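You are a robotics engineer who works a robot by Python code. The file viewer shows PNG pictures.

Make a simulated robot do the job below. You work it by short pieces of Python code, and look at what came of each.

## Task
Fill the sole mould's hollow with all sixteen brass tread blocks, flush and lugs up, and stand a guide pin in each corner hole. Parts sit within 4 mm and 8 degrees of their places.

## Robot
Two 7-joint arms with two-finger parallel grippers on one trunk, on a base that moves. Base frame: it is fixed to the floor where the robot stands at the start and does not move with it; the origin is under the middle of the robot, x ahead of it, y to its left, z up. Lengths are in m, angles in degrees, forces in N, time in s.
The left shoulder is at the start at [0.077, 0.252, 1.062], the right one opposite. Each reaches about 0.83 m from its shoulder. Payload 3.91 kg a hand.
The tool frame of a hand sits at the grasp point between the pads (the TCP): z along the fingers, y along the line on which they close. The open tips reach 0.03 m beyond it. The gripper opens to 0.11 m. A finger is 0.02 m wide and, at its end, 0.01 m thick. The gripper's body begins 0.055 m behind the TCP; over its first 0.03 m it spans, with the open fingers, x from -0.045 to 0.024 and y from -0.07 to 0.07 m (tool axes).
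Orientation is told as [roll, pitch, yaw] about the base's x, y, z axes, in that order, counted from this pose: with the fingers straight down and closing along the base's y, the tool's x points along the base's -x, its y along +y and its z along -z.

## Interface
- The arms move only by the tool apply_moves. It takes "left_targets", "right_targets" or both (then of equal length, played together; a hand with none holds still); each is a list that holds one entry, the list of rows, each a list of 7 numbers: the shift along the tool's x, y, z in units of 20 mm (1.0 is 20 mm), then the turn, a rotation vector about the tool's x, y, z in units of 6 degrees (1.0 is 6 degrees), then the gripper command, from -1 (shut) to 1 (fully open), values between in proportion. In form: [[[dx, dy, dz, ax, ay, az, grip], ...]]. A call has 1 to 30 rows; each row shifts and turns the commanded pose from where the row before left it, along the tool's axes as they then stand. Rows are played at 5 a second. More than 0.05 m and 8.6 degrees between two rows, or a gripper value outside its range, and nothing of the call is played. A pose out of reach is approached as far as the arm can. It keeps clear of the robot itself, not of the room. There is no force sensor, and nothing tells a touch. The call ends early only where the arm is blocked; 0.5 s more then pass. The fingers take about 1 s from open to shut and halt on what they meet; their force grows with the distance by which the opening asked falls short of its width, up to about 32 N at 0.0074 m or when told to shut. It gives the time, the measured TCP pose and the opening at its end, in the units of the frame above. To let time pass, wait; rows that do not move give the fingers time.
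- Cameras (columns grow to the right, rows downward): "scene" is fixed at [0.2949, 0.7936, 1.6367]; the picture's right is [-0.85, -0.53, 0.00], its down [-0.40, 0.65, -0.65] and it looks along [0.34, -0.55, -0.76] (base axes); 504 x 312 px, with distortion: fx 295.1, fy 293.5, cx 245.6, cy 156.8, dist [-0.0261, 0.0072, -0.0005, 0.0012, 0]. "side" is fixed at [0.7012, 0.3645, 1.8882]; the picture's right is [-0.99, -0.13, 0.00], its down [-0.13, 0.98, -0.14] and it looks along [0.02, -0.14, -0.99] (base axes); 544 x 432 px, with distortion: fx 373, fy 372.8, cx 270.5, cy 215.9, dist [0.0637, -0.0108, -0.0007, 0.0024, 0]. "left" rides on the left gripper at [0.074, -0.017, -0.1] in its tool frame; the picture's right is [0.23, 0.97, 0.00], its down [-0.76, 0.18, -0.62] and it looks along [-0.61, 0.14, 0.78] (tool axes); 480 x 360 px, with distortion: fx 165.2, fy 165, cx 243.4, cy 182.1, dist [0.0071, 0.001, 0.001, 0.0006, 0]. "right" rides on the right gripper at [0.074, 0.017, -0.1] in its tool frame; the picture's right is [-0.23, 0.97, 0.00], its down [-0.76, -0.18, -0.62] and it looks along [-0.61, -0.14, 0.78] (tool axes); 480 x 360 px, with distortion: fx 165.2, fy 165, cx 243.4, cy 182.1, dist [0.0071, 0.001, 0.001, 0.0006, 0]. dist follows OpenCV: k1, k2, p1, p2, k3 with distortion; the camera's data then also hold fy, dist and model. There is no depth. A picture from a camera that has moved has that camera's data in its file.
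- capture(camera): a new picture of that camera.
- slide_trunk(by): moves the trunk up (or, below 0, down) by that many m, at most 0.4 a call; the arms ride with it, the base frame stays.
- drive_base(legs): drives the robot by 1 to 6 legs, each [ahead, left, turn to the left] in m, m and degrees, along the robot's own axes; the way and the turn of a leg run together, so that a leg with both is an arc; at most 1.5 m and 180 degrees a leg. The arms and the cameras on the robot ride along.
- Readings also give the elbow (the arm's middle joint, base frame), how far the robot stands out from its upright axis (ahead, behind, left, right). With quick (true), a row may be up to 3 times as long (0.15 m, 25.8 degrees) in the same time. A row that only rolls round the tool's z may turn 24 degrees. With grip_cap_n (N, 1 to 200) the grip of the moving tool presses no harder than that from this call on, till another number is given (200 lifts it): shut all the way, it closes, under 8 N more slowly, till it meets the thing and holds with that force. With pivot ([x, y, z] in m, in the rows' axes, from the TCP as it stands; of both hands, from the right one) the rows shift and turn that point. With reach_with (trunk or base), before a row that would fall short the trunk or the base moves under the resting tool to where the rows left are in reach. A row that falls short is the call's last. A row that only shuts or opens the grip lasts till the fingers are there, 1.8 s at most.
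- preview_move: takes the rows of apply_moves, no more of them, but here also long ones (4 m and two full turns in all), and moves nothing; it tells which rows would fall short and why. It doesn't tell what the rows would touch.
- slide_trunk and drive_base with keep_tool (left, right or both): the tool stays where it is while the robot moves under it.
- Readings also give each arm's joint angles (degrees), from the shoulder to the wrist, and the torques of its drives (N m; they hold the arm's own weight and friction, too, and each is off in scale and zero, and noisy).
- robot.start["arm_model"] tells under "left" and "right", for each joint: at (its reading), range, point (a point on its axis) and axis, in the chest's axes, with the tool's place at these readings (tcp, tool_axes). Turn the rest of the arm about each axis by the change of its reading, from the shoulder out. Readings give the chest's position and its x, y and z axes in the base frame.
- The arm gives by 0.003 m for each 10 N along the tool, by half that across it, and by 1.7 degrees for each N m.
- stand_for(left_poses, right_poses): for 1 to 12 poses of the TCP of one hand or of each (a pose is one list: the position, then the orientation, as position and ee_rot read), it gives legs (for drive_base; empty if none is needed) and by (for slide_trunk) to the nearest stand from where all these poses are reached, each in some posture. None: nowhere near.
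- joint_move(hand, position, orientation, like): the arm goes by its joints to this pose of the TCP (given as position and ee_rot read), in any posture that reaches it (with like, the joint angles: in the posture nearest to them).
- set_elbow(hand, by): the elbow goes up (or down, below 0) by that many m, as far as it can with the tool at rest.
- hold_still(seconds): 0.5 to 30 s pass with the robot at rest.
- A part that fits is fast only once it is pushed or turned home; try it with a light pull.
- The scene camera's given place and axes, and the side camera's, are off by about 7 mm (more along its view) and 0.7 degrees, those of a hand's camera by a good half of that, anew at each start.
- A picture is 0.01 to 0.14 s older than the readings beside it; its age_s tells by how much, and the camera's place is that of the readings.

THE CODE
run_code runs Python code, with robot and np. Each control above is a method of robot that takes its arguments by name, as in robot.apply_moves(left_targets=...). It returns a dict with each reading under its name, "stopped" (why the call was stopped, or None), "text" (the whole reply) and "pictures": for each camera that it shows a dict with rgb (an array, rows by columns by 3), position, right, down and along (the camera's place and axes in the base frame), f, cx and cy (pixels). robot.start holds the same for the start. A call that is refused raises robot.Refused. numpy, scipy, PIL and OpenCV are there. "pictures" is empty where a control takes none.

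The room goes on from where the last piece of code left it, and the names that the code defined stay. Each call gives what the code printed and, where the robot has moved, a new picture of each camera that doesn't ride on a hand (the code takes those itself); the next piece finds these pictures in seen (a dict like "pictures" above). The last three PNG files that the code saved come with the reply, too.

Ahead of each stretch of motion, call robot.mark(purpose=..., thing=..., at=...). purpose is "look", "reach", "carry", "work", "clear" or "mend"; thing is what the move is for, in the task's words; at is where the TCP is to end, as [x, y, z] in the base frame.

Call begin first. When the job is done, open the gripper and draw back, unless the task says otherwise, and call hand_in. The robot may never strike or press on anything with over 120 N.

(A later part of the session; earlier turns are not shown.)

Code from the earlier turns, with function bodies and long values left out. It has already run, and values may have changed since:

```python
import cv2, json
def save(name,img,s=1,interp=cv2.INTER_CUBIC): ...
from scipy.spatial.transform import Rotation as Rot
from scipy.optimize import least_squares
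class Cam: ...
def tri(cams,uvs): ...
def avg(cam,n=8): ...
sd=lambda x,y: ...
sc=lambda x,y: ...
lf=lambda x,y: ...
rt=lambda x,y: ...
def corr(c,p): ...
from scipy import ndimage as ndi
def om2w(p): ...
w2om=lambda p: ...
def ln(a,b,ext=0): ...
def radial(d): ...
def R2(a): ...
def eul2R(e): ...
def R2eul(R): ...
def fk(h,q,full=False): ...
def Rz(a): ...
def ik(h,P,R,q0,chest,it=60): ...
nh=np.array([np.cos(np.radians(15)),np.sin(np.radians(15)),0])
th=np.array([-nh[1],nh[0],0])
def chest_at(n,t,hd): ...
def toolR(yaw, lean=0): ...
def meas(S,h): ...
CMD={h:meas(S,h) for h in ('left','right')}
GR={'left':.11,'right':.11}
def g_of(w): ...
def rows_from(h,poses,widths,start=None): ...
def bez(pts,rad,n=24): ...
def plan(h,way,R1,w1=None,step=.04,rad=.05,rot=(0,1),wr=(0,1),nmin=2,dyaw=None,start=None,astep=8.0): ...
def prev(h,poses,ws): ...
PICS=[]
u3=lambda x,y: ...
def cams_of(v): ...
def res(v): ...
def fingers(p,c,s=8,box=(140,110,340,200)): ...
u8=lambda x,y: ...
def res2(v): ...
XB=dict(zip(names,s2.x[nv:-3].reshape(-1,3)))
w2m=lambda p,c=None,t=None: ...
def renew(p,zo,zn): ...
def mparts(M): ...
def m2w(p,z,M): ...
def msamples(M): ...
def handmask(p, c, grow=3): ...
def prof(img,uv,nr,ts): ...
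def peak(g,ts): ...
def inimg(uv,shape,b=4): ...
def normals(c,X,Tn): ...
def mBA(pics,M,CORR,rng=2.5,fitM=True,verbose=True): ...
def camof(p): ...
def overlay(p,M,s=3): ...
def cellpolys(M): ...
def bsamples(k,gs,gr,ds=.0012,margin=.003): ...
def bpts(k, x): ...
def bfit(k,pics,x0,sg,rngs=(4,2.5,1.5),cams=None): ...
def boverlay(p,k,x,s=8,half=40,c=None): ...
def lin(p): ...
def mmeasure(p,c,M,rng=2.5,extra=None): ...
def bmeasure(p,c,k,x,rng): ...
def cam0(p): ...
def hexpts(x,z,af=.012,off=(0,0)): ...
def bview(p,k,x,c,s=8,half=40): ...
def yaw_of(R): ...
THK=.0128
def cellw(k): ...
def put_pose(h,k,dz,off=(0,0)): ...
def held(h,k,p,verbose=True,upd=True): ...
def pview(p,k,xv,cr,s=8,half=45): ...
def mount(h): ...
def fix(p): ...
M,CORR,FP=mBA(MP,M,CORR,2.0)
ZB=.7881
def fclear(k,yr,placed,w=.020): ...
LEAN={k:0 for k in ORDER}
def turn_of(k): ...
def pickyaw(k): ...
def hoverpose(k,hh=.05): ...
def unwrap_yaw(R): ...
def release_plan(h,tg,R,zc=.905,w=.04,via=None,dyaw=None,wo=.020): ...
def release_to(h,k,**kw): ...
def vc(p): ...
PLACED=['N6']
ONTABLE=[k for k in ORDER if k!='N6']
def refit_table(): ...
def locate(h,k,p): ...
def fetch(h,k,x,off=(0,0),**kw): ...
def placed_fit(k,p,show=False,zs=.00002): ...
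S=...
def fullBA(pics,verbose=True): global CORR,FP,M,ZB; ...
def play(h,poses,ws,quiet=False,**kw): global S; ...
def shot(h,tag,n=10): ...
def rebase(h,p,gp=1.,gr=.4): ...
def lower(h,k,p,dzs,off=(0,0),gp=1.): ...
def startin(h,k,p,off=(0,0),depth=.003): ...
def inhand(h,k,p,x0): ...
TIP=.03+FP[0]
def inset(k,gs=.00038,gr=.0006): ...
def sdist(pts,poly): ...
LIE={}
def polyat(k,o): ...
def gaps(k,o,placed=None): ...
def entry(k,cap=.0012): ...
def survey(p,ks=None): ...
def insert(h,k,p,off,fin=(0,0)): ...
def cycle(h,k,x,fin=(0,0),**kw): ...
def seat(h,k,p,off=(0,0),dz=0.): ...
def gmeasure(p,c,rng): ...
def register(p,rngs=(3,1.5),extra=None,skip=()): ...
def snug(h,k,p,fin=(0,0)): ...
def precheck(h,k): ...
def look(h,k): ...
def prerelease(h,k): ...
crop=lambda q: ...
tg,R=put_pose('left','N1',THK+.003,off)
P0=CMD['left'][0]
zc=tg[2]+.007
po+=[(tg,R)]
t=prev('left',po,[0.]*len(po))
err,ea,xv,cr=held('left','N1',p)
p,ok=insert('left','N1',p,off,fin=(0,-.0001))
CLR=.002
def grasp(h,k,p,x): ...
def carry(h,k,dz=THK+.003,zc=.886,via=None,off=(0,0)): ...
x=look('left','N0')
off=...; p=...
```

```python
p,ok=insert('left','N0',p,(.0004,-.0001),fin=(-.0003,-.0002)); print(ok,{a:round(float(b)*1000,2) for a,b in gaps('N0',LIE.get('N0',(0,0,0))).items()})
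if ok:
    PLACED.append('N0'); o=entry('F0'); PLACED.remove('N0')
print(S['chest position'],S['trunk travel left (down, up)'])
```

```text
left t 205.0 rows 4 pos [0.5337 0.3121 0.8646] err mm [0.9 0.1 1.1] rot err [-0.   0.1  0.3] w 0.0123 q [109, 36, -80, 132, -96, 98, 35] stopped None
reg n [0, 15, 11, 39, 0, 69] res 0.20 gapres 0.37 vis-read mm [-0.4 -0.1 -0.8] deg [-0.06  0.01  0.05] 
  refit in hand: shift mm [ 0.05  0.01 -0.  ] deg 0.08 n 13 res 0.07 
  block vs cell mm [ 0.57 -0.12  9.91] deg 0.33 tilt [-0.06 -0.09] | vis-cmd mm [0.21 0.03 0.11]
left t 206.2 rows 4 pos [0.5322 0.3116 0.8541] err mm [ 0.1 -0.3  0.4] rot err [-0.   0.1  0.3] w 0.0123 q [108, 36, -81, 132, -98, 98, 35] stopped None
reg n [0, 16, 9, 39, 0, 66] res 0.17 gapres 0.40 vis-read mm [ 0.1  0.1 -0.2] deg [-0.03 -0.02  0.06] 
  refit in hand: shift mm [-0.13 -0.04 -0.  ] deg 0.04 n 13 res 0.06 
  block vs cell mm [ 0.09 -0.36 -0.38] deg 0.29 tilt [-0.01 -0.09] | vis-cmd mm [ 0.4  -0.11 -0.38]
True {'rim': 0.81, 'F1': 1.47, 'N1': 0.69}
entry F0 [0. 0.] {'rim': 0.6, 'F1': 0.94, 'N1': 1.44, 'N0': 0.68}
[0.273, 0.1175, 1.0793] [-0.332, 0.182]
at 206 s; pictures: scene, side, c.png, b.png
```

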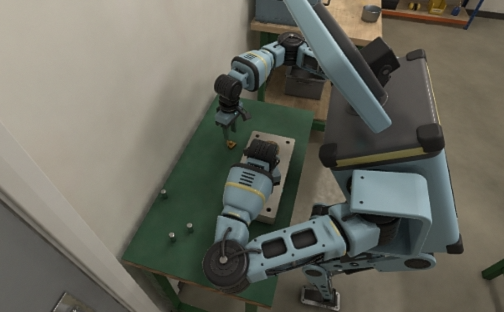

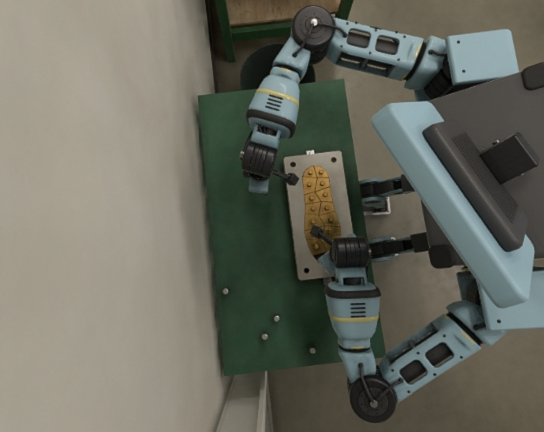

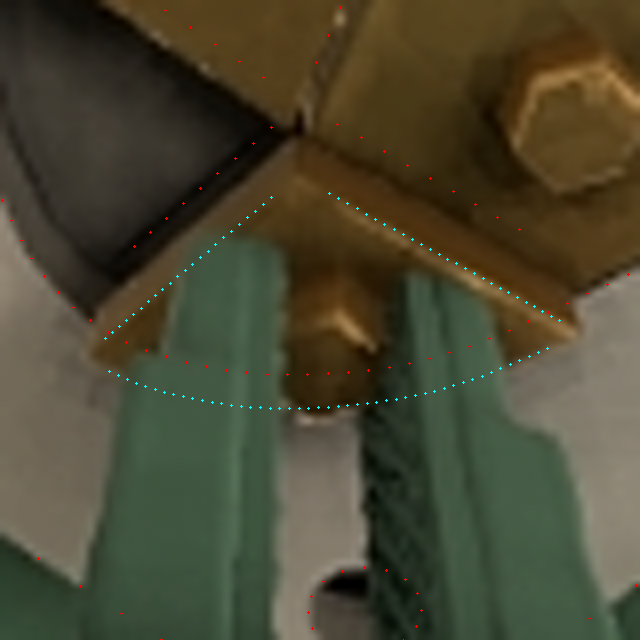

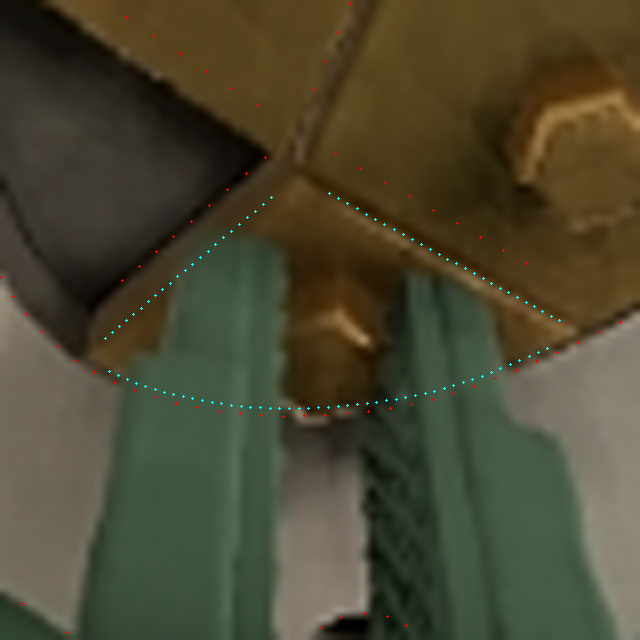

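```python
PLACED.append('N0')
AN=np.linspace(0,2*np.pi,40,endpoint=False); CN=np.c_[np.cos(AN),np.sin(AN),0*AN]
def cmeasure(p,c,x,rng):
    X=np.r_[x[:3]]+x[3]*CN; uv,nr=normals(c,X,np.c_[-CN[:,1],CN[:,0],CN[:,2]]); nr*=np.sign(((c.proj(X+CN*1e-4)-uv)*nr).sum(1))[:,None]
    f=lin(p); ch=f[...,0]+f[...,2]; ok=inimg(uv,ch.shape)&(((X-c.pos)@c.R[2])>.03); bad=handmask(p,c,2); iu=np.clip(uv.round().astype(int),0,[ch.shape[1]-1,ch.shape[0]-1]); ok&=~bad[iu[:,1],iu[:,0]]
    i=np.nonzero(ok)[0]
    if len(i)==0: return i,np.zeros((0,2)),np.zeros((0,2))
    ts=np.arange(-rng-2,rng+2.01,.25); pr=prof(ch,uv[i],nr[i],ts); g=-ndi.gaussian_filter1d(pr,2,axis=1,order=1)[:,8:-8]*4
    t,sv,inn=peak(g,ts[8:-8]); good=inn&(sv>25); i=i[good]; return i,uv[i]+nr[i]*t[good,None],nr[i]
def cfit(pics,x0,sg,rngs=(4,2.5,1.5),cams=None):
    x=np.array(x0,float); x0=x.copy(); cams=cams or [camof(p) for p in pics]
    for rng in rngs:
        ms=[cmeasure(p,c,x,rng) for p,c in zip(pics,cams)]
        es=lambda v:[((c.proj(v[:3]+v[3]*CN[i])-uv)*nr).sum(1) for c,(i,uv,nr) in zip(cams,ms)]
        def rs(v):
            e=np.concatenate(es(v))/.35; return np.r_[np.sign(e)*np.sqrt(4*np.log1p(e*e/4)),2*(v-x0)/np.array(sg)]
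        x=least_squares(rs,x,x_scale=.001).x
    return x,es(x)
PIN={}
for k in ('pin1','pin2','pin3','pin4'):
    x0=np.r_[XB[k][:2]+[-.0007,.0007],ZB+.0262,.0075]
    ps=[q for q in PICS if q['h']=='left' and np.linalg.norm(q['tcp'][0]-x0[:3])<.2 and q['tag'][:3] in('hov','way','gri','see')]
    x,e=cfit(ps,x0,[.003,.003,.003,.001]); PIN[k]=x; print(k,x.round(4),'n,t',(x[:2]@nh[:2]).round(3),(x[:2]@th[:2]).round(3),[(q['tag'],len(a),round(float(np.median(np.abs(a))),2)) for q,a in zip(ps,e) if len(a)])
HOLE={k:m2w(np.array([sx*M[5],sy*M[6]]),M[3],M) for k,(sx,sy) in {'h1':(1,-1),'h2':(-1,-1),'h3':(1,1),'h4':(-1,1)}.items()}
print(HOLE,M[7],ZB-THK)
def cview(p,X0,circs,s=10,half=30,gain=1.6):
    c=camof(p); m=c.proj(X0).round().astype(int)-half; big=cv2.copyMakeBorder(p['f32'],200,200,200,200,cv2.BORDER_CONSTANT)[m[1]+200:m[1]+200+2*half,m[0]+200:m[0]+200+2*half]
    im=cv2.resize(np.clip(big*gain,0,255).astype(np.uint8),None,fx=s,fy=s,interpolation=cv2.INTER_CUBIC)
    for (C,r,col) in circs:
        for q in (c.proj(C+r*CN)-m+.5)*s-.5: cv2.circle(im,(int(round(q[0])),int(round(q[1]))),1,col,-1)
    return im
byt=lambda t:[q for q in PICS if q['tag']==t][-1]
save('a.png',np.hstack([cview(byt(t),HOLE[h],[(HOLE[h]-[0,0,d],M[7],col) for d,col in ((0,(255,0,0)),(.015,(0,255,0)),(.02,(255,255,0)),(.025,(0,255,255)))],gain=3) for t,h in (('aboveF6','h2'),('aboveF1','h4'),('hoverF4','h4'))]))
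save('b.png',np.hstack([cview(byt(t),PIN[k][:3]-[0,0,.015],[(PIN[k][:3],PIN[k][3],(255,0,0)),(np.r_[PIN[k][:2],ZB-THK],PIN[k][3],(0,255,255))],s=8,half=38,gain=2.2) for t,k in (('hoverN4','pin1'),('hoverN4','pin3'),('hoverF7','pin2'))]))
```

```text
pin1 [0.8217 0.4539 0.8149 0.008 ] n,t 0.911 0.226 [('hoverN4', 39, 0.3), ('hoverN4', 40, 0.27), ('gripN4', 16, 0.3)]
pin2 [0.6662 0.508  0.8171 0.0076] n,t 0.775 0.318 [('wayF7', 40, 0.92), ('hoverF7', 22, 0.25), ('gripF7', 22, 0.5), ('hoverF2', 40, 0.3), ('hoverF2', 40, 0.29), ('gripF2', 38, 0.32), ('hoverN0', 40, 0.23), ('gripN0', 40, 0.43)]
pin3 [0.692  0.5613 0.8173 0.0077] n,t 0.814 0.363 [('wayF7', 40, 0.26), ('hoverF7', 40, 0.45), ('gripF7', 40, 0.66), ('hoverN4', 40, 0.23), ('hoverN4', 40, 0.35), ('gripN4', 40, 0.46), ('hoverF2', 40, 0.23), ('hoverF2', 40, 0.24), ('gripF2', 39, 0.43), ('hoverN0', 40, 0.2), ('gripN0', 40, 0.33)]
pin4 [0.5569 0.5771 0.8176 0.0075] n,t 0.687 0.413 [('wayF7', 40, 0.21), ('hoverF7', 16, 0.16), ('gripF7', 38, 0.21), ('gripN1c', 25, 0.23)]
{'h1': array([0.68053088, 0.06450485, 0.82134433]), 'h2': array([0.56460452, 0.03367222, 0.82134433]), 'h3': array([0.60072944, 0.36454707, 0.82134433]), 'h4': array([0.48480308, 0.33371444, 0.82134433])} 0.008317877091672188 0.7781739146175176
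at 206 s; pictures: a.png, b.png
```

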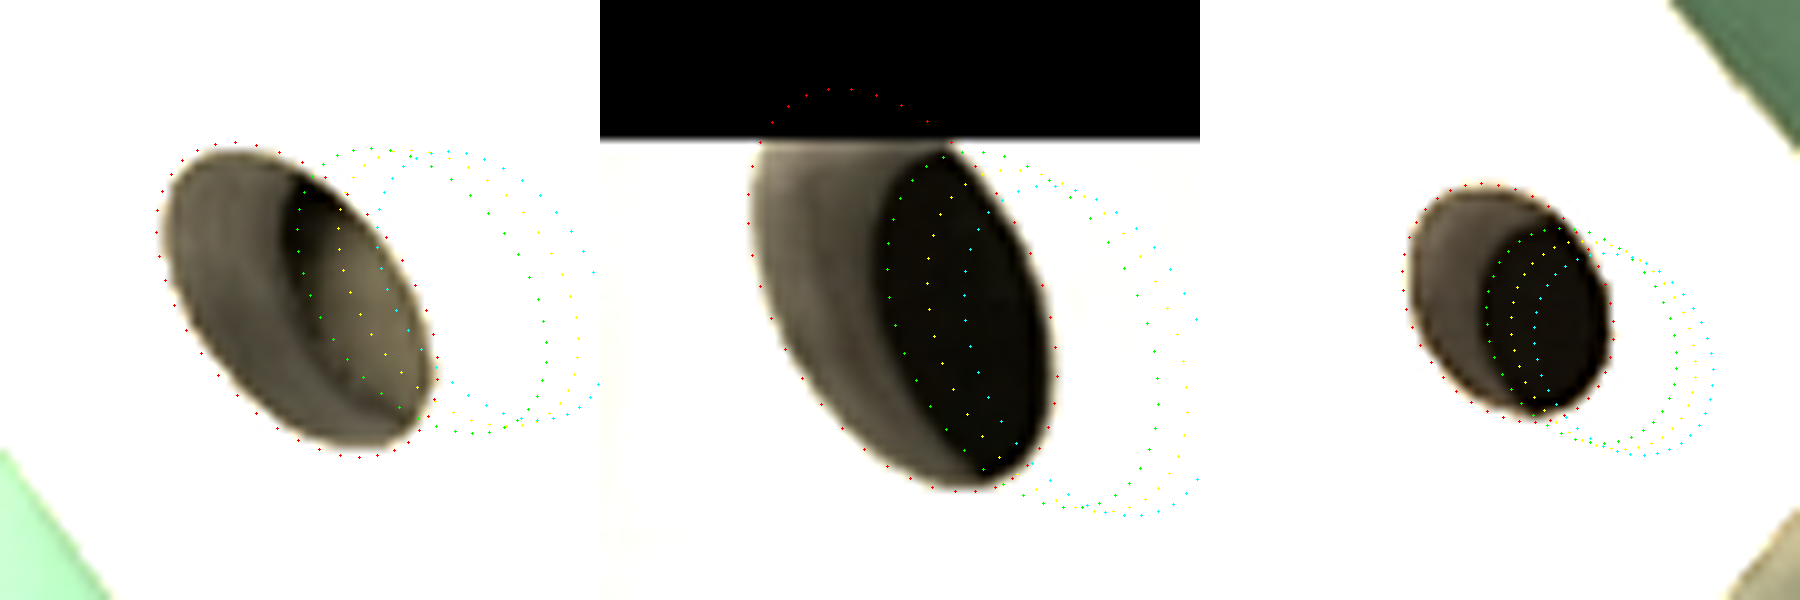

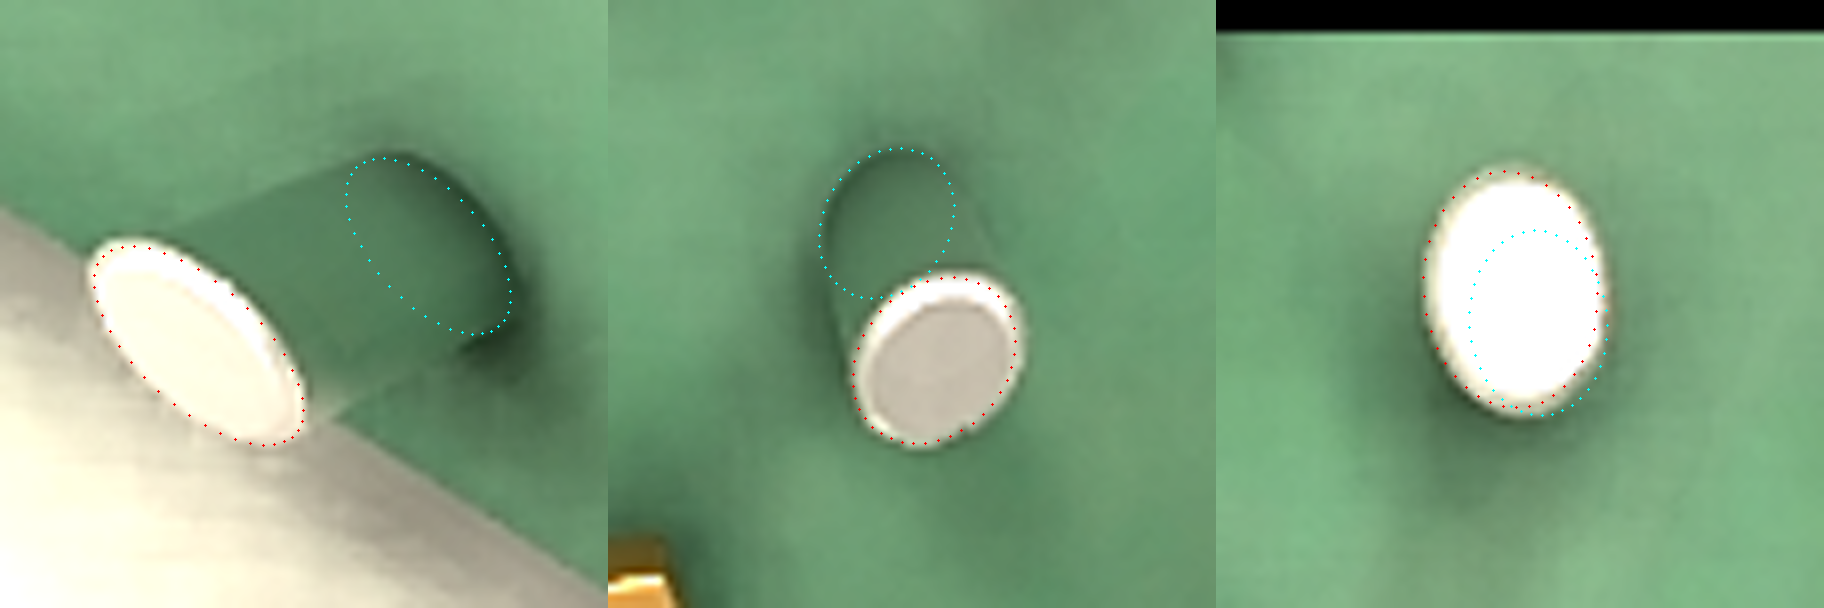

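```python
def pcirc(c,x):
    # outline of the chamfered top: x = cx,cy,ztop,R,chamfer
    A=np.r_[x[:3]]+(x[3]-x[4])*CN; Bq=np.r_[x[:2],x[2]-x[4]]+x[3]*CN
    uv,nr=normals(c,A,np.c_[-CN[:,1],CN[:,0],CN[:,2]]); nr*=np.sign(((c.proj(A+CN*1e-4)-uv)*nr).sum(1))[:,None]
    useB=((c.proj(Bq)-uv)*nr).sum(1)>0; X=np.where(useB[:,None],Bq,A); return X,c.proj(X),nr
def pmeasure(p,c,x,rng,thr=25):
    X,uv,nr=pcirc(c,x); f=lin(p); ch=np.sqrt(np.maximum(f[...,0]+f[...,2],1))*15; ok=inimg(uv,ch.shape)&(((X-c.pos)@c.R[2])>.03); bad=handmask(p,c,1); iu=np.clip(uv.round().astype(int),0,[ch.shape[1]-1,ch.shape[0]-1]); ok&=~bad[iu[:,1],iu[:,0]]
    i=np.nonzero(ok)[0]
    if len(i)==0: return i,np.zeros((0,2)),np.zeros((0,2))
    ts=np.arange(-rng-2,rng+2.01,.25); pr=prof(ch,uv[i],nr[i],ts); g=-ndi.gaussian_filter1d(pr,2,axis=1,order=1)[:,8:-8]*4
    t,sv,inn=peak(g,ts[8:-8]); good=inn&(sv>thr*.5); i=i[good]; return i,uv[i]+nr[i]*t[good,None],nr[i]
def pfit(pics,x0,sg,rngs=(4,2.5,1.5),cams=None):
    x=np.array(x0,float); x0=x.copy(); cams=cams or [camof(p) for p in pics]
    for rng in rngs:
        ms=[pmeasure(p,c,x,rng) for p,c in zip(pics,cams)]
        es=lambda v:[((pcirc(c,v)[1][i]-uv)*nr).sum(1) for c,(i,uv,nr) in zip(cams,ms)]
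        def rs(v):
            e=np.concatenate(es(v))/.35; return np.r_[np.sign(e)*np.sqrt(4*np.log1p(e*e/4)),2*(v-x0)/np.array(sg)]
        x=least_squares(rs,x,x_scale=.001).x
    return x,es(x)
for k in PIN:
    x0=np.r_[PIN[k][:2],.818,.008,.001]
    ps=[q for q in PICS if q['h']=='left' and np.linalg.norm(q['tcp'][0]-x0[:3])<.2 and q['tag'][:3] in('hov','way','gri','see')]
    x,e=pfit(ps,x0,[.003,.003,.0005 if k=='pin1' else .003,.001,.0005]); PIN[k]=x; print(k,x.round(5),[round(float(np.median(np.abs(a))),2) for a in e if len(a)])
ZP=float(np.mean([PIN[k][2] for k in ('pin2','pin3','pin4')])); print(ZP)
PYAW={'pin4':55,'pin3':45,'pin2':35,'pin1':15}; PLEAN={'pin4':0,'pin3':0,'pin2':0,'pin1':18}
def pinpose(k,back=0.,xy=None):
    R=toolR(PYAW[k],PLEAN[k]); g=np.r_[PIN[k][:2] if xy is None else xy,ZP-.009]; return g-R[:,2]*(TIP-.009+back),R
def release_pin(h,k,thing,**kw):
    tg,R=pinpose(k,.048); po,ws,p2,w2=release_plan(h,tg,R,**kw); ex=[(tg+R[:,2]*z,R) for z in (.025,.048)]
    t=prev(h,po+p2+ex,ws+w2+[.03]*2); print(len(po+p2),t); assert 'every row' in t
    robot.mark(purpose='clear',thing=thing,at=po[-1][0].round(4).tolist()); play(h,po[:1],ws[:1],quiet=True)
    robot.mark(purpose='reach',thing='guide pin',at=pinpose(k)[0].round(4).tolist()); play(h,po[1:]+p2,ws[1:]+w2)
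release_pin('left','pin4','brass tread block')
x=look('right','F0')
if precheck('right','F0'): off=entry('F0'); p=fetch('right','F0',x,off=off)
```

```text
pin1 [0.8207  0.45404 0.81733 0.00809 0.0016 ] [0.16, 0.13, 0.31]
pin2 [0.66619 0.5081  0.81811 0.0077  0.00118] [0.49, 0.31, 0.49, 0.32, 0.31, 0.36, 0.26, 0.39]
pin3 [0.69198 0.56129 0.81836 0.00782 0.00122] [0.3, 0.46, 0.54, 0.31, 0.42, 0.44, 0.22, 0.27, 0.39, 0.12, 0.11]
pin4 [0.55708 0.57719 0.81883 0.00778 0.0013 ] [0.18, 0.12, 0.15, 0.22]
0.8184333580500159
17 every row is in reach
left t 210.4 rows 16 pos [0.557  0.577  0.8796] err mm [-0.1 -0.2  1.1] rot err [ 0.2 -0.1 -0.2] w 0.0405 q [106, 71, -71, 115, -93, 96, -97] stopped None
reg n [0, 0, 15, 20, 87, 0] res 0.16 gapres -1.00 vis-read mm [0.1 0.2 0.3] deg [ 0.01 -0.01  0.03] 
  hoverF0 vis-cmd mm [ 0.45 -0.94 -0.26] deg [ 0.04  0.03 -0.09] 
  F0 at [0.7618 0.1319] moved mm [-0.1 -0.2] ang 1.9 gaps [0.41 0.69] n 87 / 87 res 0.12 0.34
11 every row is in reach
entry F0 [0. 0.] {'rim': 0.6, 'F1': 0.94, 'N1': 1.44, 'N0': 0.68}
right t 212.0 rows 5 pos [0.763  0.1323 0.8236] err mm [0.2 0.4 0.6] rot err [-0.   0.1 -0.2] w 0.0125 q [120, 28, -96, 94, 88, -83, 80] stopped None
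reg n [0, 0, 15, 14, 0, 0] res 0.06 gapres -1.00 vis-read mm [ 0.1  0.1 -0. ] deg [ 0.01 -0.01  0.04] 
  F0 in hand mm [ 0.89 -0.14 32.29] yaw rel 0.26 tilt [-0.13  0.01] gaps [0.41 0.69] n 27 res 0.08 0.18 w 0.0125
gripF0 vis-cmd mm [0.06 0.13 0.27] deg [ 0.01  0.13 -0.13]
right t 216.3 rows 20 pos [0.5618 0.3249 0.8698] err mm [-1.4  0.4  0.4] rot err [ 0.   0.2 -0.1] w 0.0123 q [125, -6, -93, 91, 93, -87, 98] stopped None
reg n [0, 0, 32, 58, 0, 48] res 0.15 gapres 0.47 vis-read mm [-0.2  0.5 -0.1] deg [-0.06 -0.01  0.03] 
  refit in hand: shift mm [0.11 0.01 0.  ] deg 0.05 n 4 res 0.1 
  block vs cell mm [-0.92  1.25 16.03] deg -0.1 tilt [-0.13 -0.03] | vis-cmd mm [-0.85  1.26  0.23]
aboveF0 vis-cmd mm [-0.85  1.26  0.23] deg [-0.03  0.13 -0.1 ]
at 216 s; pictures: scene, side, h.png, a.png, r.png
```

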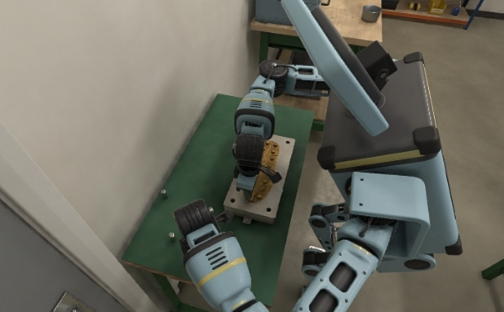

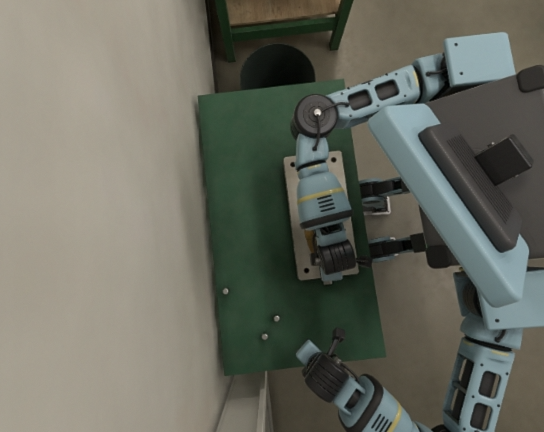

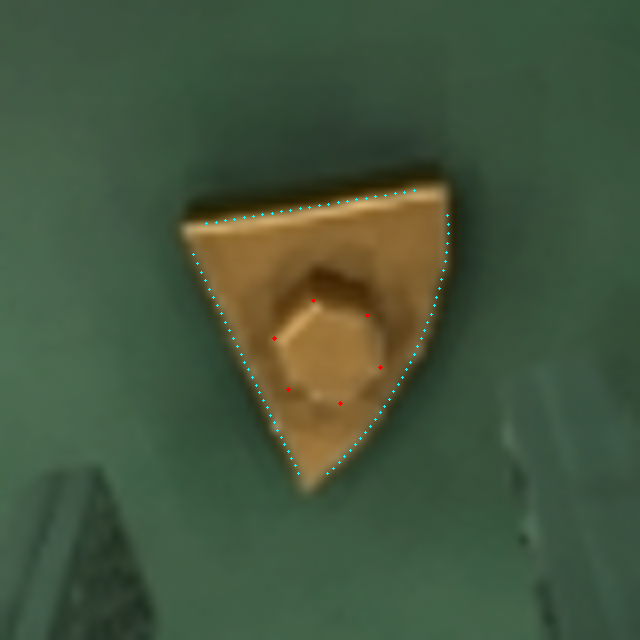

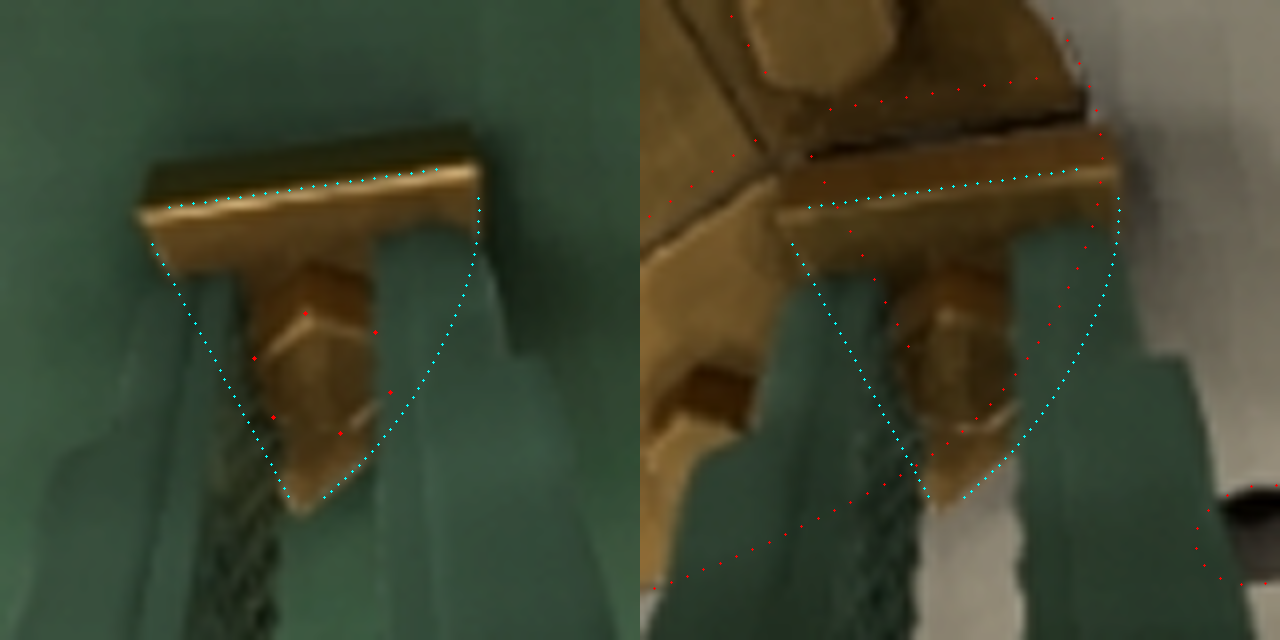

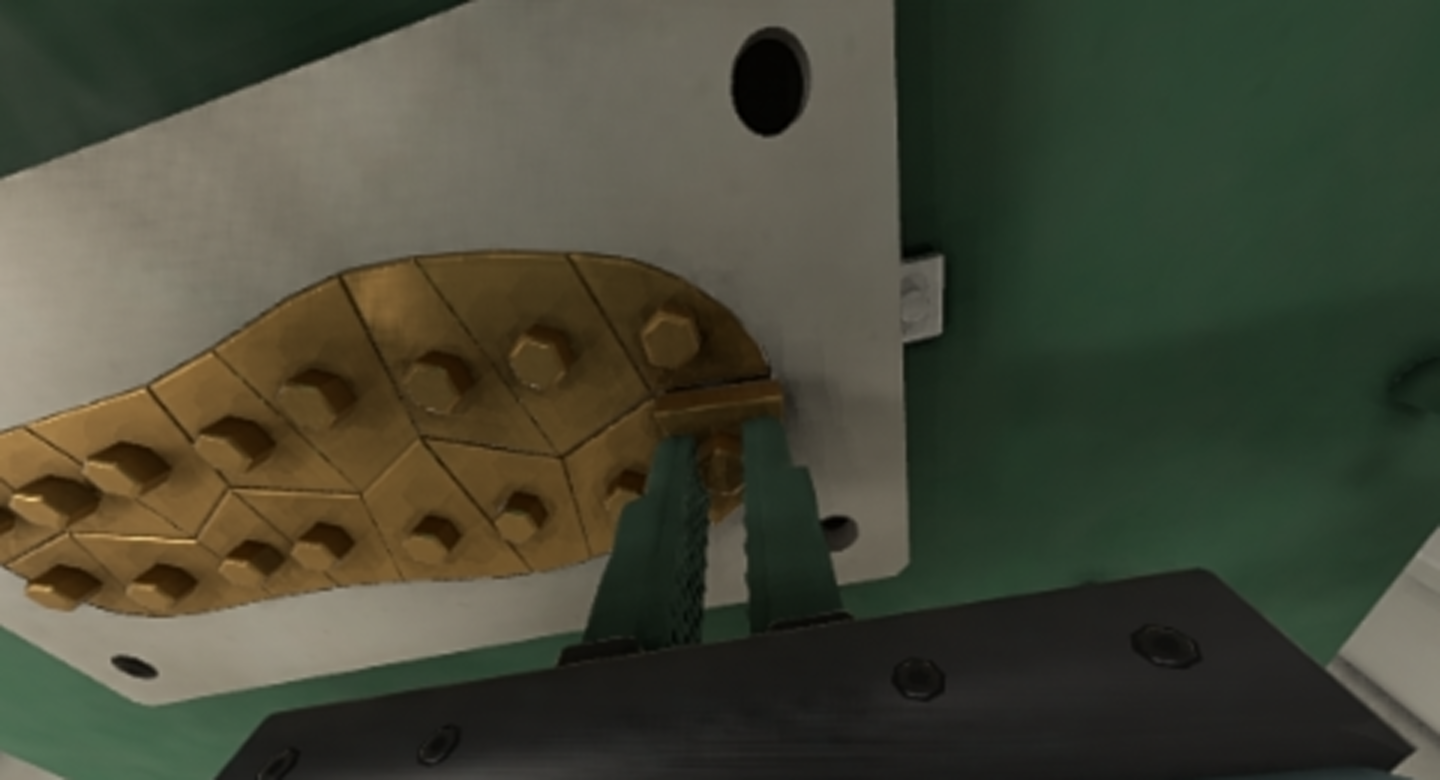

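```python
def startin(h,k,p,off=(0,0),depth=.003):
    lower(h,k,p,[THK+.002,THK+.0008,THK-.001,THK-depth],off=off,gp=.82)
    p=shot(h,'in'+k); err,ea,xv,cr=held(h,k,p); save('c.png',pview(p,k,xv,cr,half=40)); return p,err,ea
p,ok=insert('right','F0',p,off); print(ok,[q['tq'] for q in PICS[-3:]])
```

```text
right t 217.5 rows 4 pos [0.5637 0.3238 0.8636] err mm [ 0.5 -0.7  0.2] rot err [ 0.1  0.1 -0.1] w 0.0123 q [124, -6, -93, 91, 92, -86, 98] stopped None
reg n [0, 0, 31, 56, 0, 45] res 0.15 gapres 0.52 vis-read mm [-0.5  0.7 -0.5] deg [-0.04  0.04  0.04] 
  refit in hand: shift mm [0.11 0.01 0.  ] deg 0.06 n 9 res 0.09 
  block vs cell mm [0.12 0.01 9.51] deg -0.09 tilt [-0.07  0.01] | vis-cmd mm [ 0.16  0.   -0.29]
right t 218.5 rows 4 pos [0.5629 0.3233 0.8537] err mm [-0.3 -1.2  0.1] rot err [ 0.   0.2 -0.1] w 0.0123 q [124, -6, -94, 91, 91, -86, 98] stopped None
reg n [0, 0, 33, 35, 0, 36] res 0.16 gapres 0.51 vis-read mm [-0.4  1.   0.5] deg [-0.03 -0.01  0.  ] 
  refit in hand: shift mm [-0.05 -0.   -0.  ] deg 0.0 n 16 res 0.08 
  block vs cell mm [-0.51 -0.34  0.37] deg -0.1 tilt [-0.1   0.01] | vis-cmd mm [-0.45 -0.34  0.36]
True [array([18.77, -1.44,  9.85,  1.06, -0.24,  0.01, -0.01]), array([18.48, -1.37,  9.83,  0.93, -0.21, -0.03, -0.02]), array([18.89, -2.16,  9.84,  1.25, -0.27,  0.  ,  0.  ])]
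at 219 s; pictures: scene, side, c.png, b.png
```

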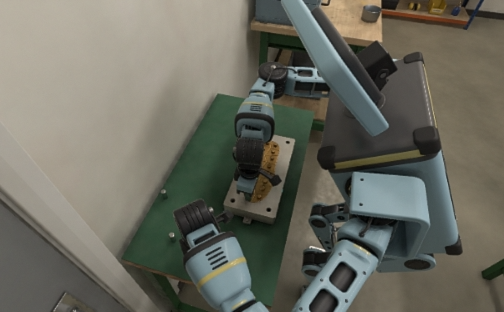

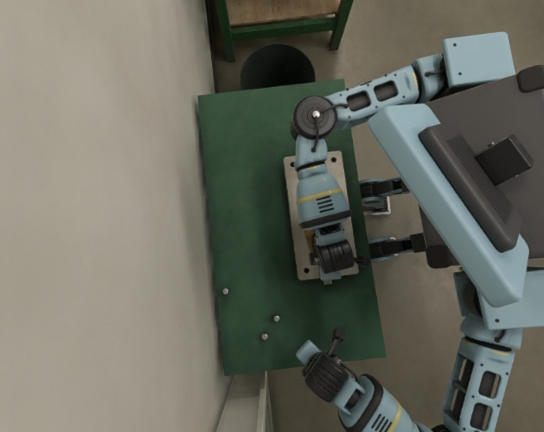

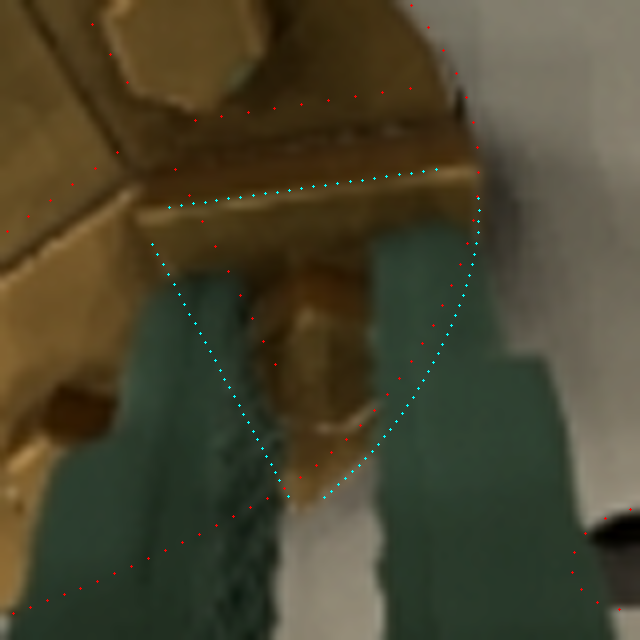

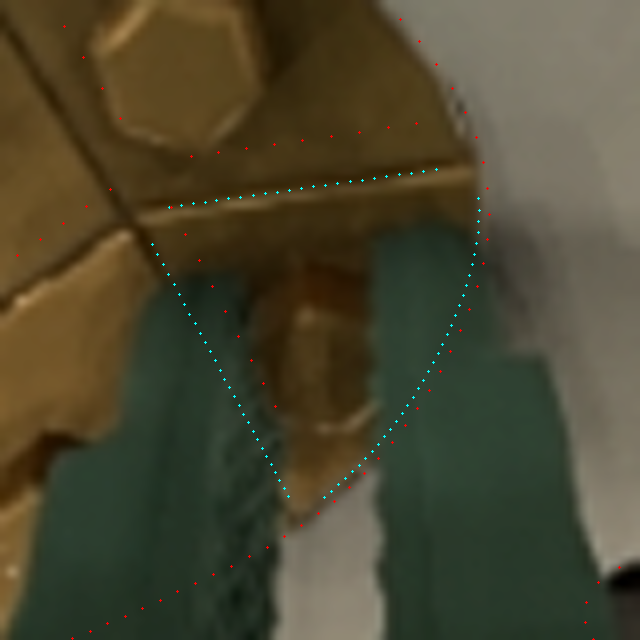

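```python
PLACED.append('F0')
tg=.71*nh-.34*th+[0,0,.97]; po,ws,p2,w2=release_plan('right',tg,toolR(15),zc=.92,w=.11)
p2,w2=(lambda g:(GR.__setitem__('right',.02),plan('right',[np.r_[po[-1][0][:2],.93],tg],toolR(15),.11,rad=.05,wr=(.15,.9),start=po[-1]),GR.__setitem__('right',g))[1])(GR['right'])
t=prev('right',po+p2,ws+w2); print(t); assert 'every row' in t
robot.mark(purpose='clear',thing='brass tread block',at=tg.round(4).tolist()); play('right',po[:1],ws[:1],quiet=True); play('right',po[1:]+p2,ws[1:]+w2)
a=avg('side',10); save('s.png',a['rgb'][140:295,270:375],7)
PR,PC,PH=.00785,.00125,.040
def pinview(p,x,c,s=8,half=40,gain=1.8,extra=()):
    m=c.proj(np.r_[x[:3]]-[0,0,.012]).round().astype(int)-half; big=cv2.copyMakeBorder(p['f32'],200,200,200,200,cv2.BORDER_CONSTANT)[m[1]+200:m[1]+200+2*half,m[0]+200:m[0]+200+2*half]
    im=cv2.resize(np.clip(big*gain,0,255).astype(np.uint8),None,fx=s,fy=s,interpolation=cv2.INTER_CUBIC)
    for U,col in [(pcirc(c,x)[1],(255,0,0)),(c.proj(np.r_[x[:2],x[2]-PH+PC]+PR*CN),(0,255,255))]+list(extra):
        for q in (U-m+.5)*s-.5: cv2.circle(im,(int(round(q[0])),int(round(q[1]))),1,col,-1)
    return im
def pin_locate(h,k):
    p=shot(h,'hover'+k); c,txt=register(p); x,e=pfit([p],np.r_[PIN[k][:2],ZP,PR,PC],[.003,.003,.00002,.0002,.0001],cams=[c])
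    print(txt,'\n ',vc(p),'\n ',k,x.round(5),'moved',((x[:2]-PIN[k][:2])*1000).round(2),len(e[0]),np.median(np.abs(e[0])).round(2)); save('h.png',pinview(p,x,c)); assert len(e[0])>20 and np.abs(x[:2]-PIN[k][:2]).max()<.002
    return p,x
PH_={}
def pin_grip(h,k,p,x):
    rebase(h,p); tg,R=pinpose(k,0,x[:2]); robot.mark(purpose='reach',thing='guide pin',at=tg.round(4).tolist())
    play(h,[(tg-R[:,2]*d,R) for d in (.034,.016,.004,0,0)],[.038,.035,.03,.028,0.])
    p=shot(h,'grip'+k); c,txt=register(p); P,R=p['tcpv']; q=R.T@(x[:3]-P); q[1]=-.0001; X=P+R@q
    x2,e=pfit([p],np.r_[X[:2],ZP,PR,PC],[.0012,.0012,.00002,.0001,.0001],rngs=(3,1.5),cams=[c])
    Hp=R.T@(x2[:3]-P); PH_[k]=(Hp,R.T@np.array([0,0,1.])); print(txt,'\n ',vc(p),'\n  pin top in hand mm',(Hp*1000).round(2),'expected',(q*1000).round(2),'n',len(e[0]),np.median(np.abs(e[0])).round(2) if len(e[0]) else None,'w',p['w'])
    save('a.png',pinview(p,x2,c,gain=2.2)); return p
p,x=pin_locate('left','pin4'); p=pin_grip('left','pin4',p,x)
```

```text
every row is in reach
right t 223.1 rows 18 pos [ 0.7746 -0.1464  0.9705] err mm [ 0.8 -1.7  0.5] rot err [0.2 0.1 0.2] w 0.1096 q [128, 69, -81, 107, 97, -103, 39] stopped None
reg n [0, 0, 0, 0, 0, 0] res -1.00 gapres -1.00 vis-read mm [0. 0. 0.] deg [0. 0. 0.] 
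  hoverpin4 vis-cmd mm [-0.34 -0.57  1.32] deg [ 0.14 -0.13 -0.2 ] 
  pin4 [0.55739 0.57669 0.81843 0.00784 0.00125] moved [ 0.31 -0.5 ] 40 0.21
left t 224.8 rows 5 pos [0.5587 0.5764 0.8284] err mm [ 1.3 -0.3 -2.1] rot err [ 0.1  0.3 -0. ] w 0.0145 q [104, 70, -77, 114, -97, 89, -97] stopped None
reg n [0, 0, 0, 0, 0, 0] res -1.00 gapres -1.00 vis-read mm [0. 0. 0.] deg [0. 0. 0.] 
  grippin4 vis-cmd mm [ 1.15  0.75 -1.77] deg [ 0.07  0.24 -0.08] 
  pin top in hand mm [ 0.56 -0.19 10.25] expected [ 1.26 -0.1  10.25] n 10 0.1 w 0.0145
at 225 s; pictures: scene, side, s.png, h.png, a.png
```

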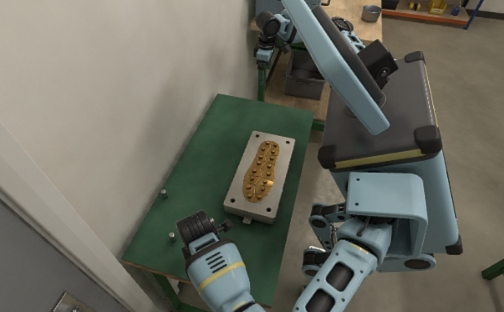

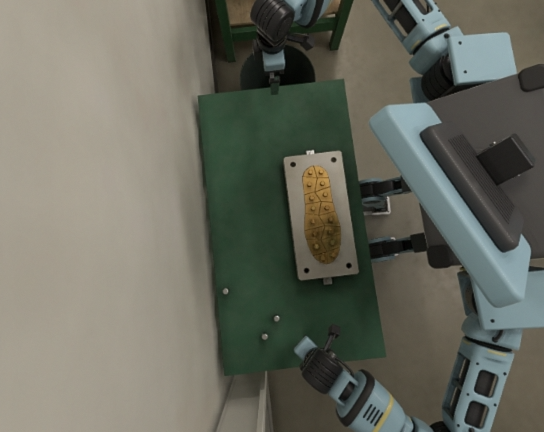

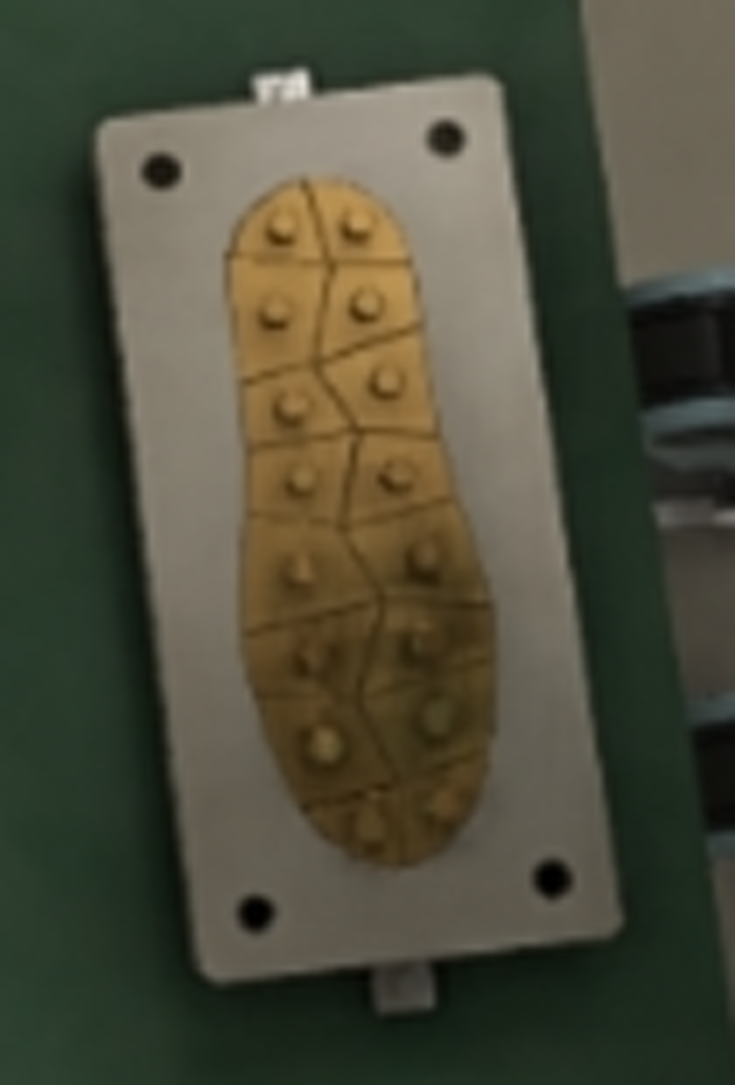

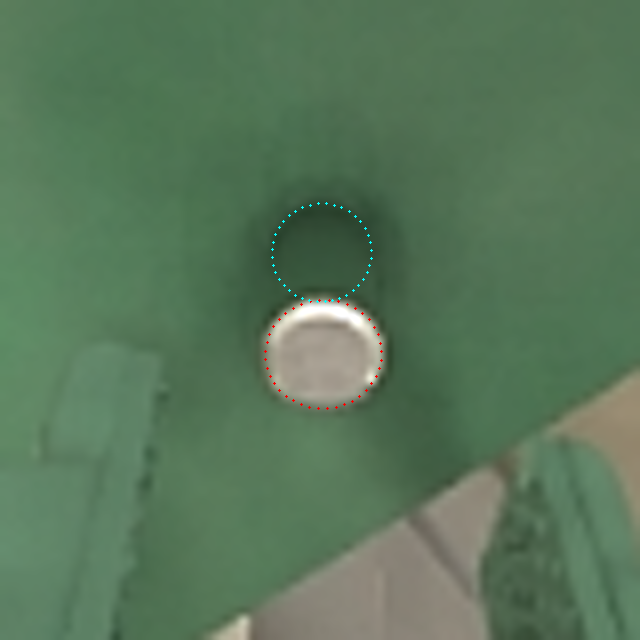

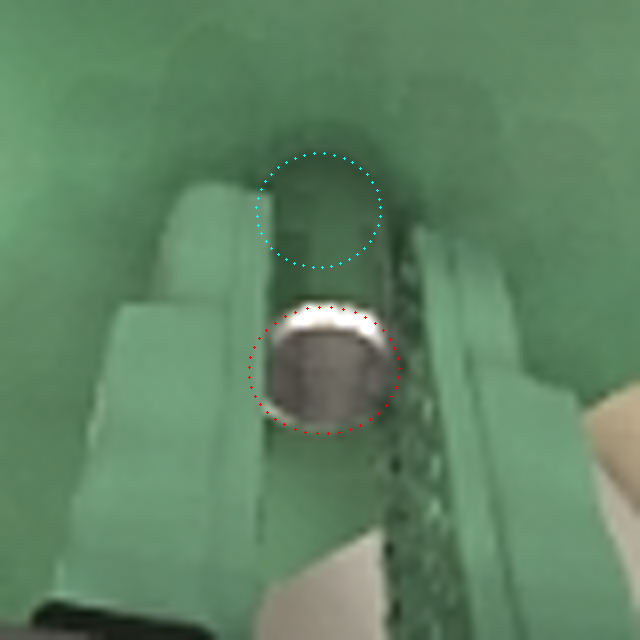

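```python
HD=.0129
def pin_put(h,k,hole,dz):
    # dz: pin's foot above the mould's top
    Hp,ax=PH_[k]; R=toolR(PYAW[k],PLEAN[k]); v=R@ax; R=Rot.from_rotvec(np.cross(v,[0,0,1.])).as_matrix()@R
    return HOLE[hole]+[0,0,dz+PH]-R@Hp,R
def pin_carry(h,k,hole,p,zc=.898,via=None):
    rebase(h,p); tg,R=pin_put(h,k,hole,.003); P0=CMD[h][0]
    po,ws=plan(h,[np.r_[P0[:2],zc]]+(via or [])+[np.r_[tg[:2],zc],tg+[0,0,.006]],R,0.,rad=.025,rot=(.08,.9),step=.034); po+=[(tg+[0,0,z],R) for z in (.002,0)]
    t=prev(h,po,[0.]*len(po)); print(len(po),t); assert 'every row' in t
    robot.mark(purpose='carry',thing='guide pin',at=pin_put(h,k,hole,-HD)[0].round(4).tolist()); play(h,po,[0.]*len(po))
    return pin_check(h,k,hole,'above')
def pin_check(h,k,hole,tag):
    p=shot(h,tag+k); Hp,ax=PH_[k]; P,R=p['tcp']; c=cam0(p); T_=P+R@Hp
    ex=np.zeros(p['rgb'].shape[:2],np.uint8); cv2.fillConvexPoly(ex,cv2.convexHull(c.proj(np.vstack([T_+PR*CN,T_-[0,0,PH]+PR*CN])).round().astype(np.int32)),1)
    for hh in STOOD:
        Q=np.vstack([HOLE[hh]+PR*CN,HOLE[hh]+[0,0,PH-HD]+PR*CN])
        if ((Q-c.pos)@c.R[2]).min()>.02: cv2.fillConvexPoly(ex,cv2.convexHull(np.clip(c.proj(Q),-2000,2000).round().astype(np.int32)),1)
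    p['extra']=ndi.binary_dilation(ex>0,iterations=2)
    c,txt=register(p); P,R=p['tcpv']; T_=P+R@Hp; a=R@ax; foot=T_-a*PH; err=foot-HOLE[hole]
    x2,e=pfit([p],np.r_[T_,PR,PC],[.001,.001,.00002,.0001,.0001],rngs=(2,1.5),cams=[c])
    print(txt,'\n ',vc(p),'\n  foot vs hole mm',(err*1000).round(2),'tilt',np.degrees(a[:2]).round(2),'top refit',(R.T@(x2[:3]-T_)*1000).round(2),len(e[0]),'w',p['w'],'tq',p['tq'])
    save(tag+'.png',pinview(p,np.r_[T_,PR,PC],c,s=10,half=32,gain=1.5,extra=[(c.proj(HOLE[hole]+M[7]*CN),(255,255,0))])); return p,err
STOOD=[]
p,err=pin_carry('left','pin4','h2',p); save('l.png',p['rgb'][:260],3)
```

```text
22 every row is in reach
left t 229.5 rows 22 pos [0.5645 0.0328 0.875 ] err mm [-0.3 -1.4  0.4] rot err [ 0.   0.1 -0. ] w 0.0145 q [118, -14, -87, 95, -93, 95, -31] stopped None
reg n [0, 0, 0, 36, 0, 0] res 0.07 gapres -1.00 vis-read mm [ 0.3 -0.   0. ] deg [-0.   -0.02 -0.01] 
  abovepin4 vis-cmd mm [ 0.22 -1.32  0.4 ] deg [ 0.01 -0.   -0.07] 
  foot vs hole mm [ 0.22 -1.31  3.4 ] tilt [-0.   -0.01] top refit [-0.36 -0.21 -0.  ] 5 w 0.0145 tq [13.54  0.09  8.54  0.63 -0.02  0.04  0.02]
at 230 s; pictures: scene, side, above.png, l.png
```

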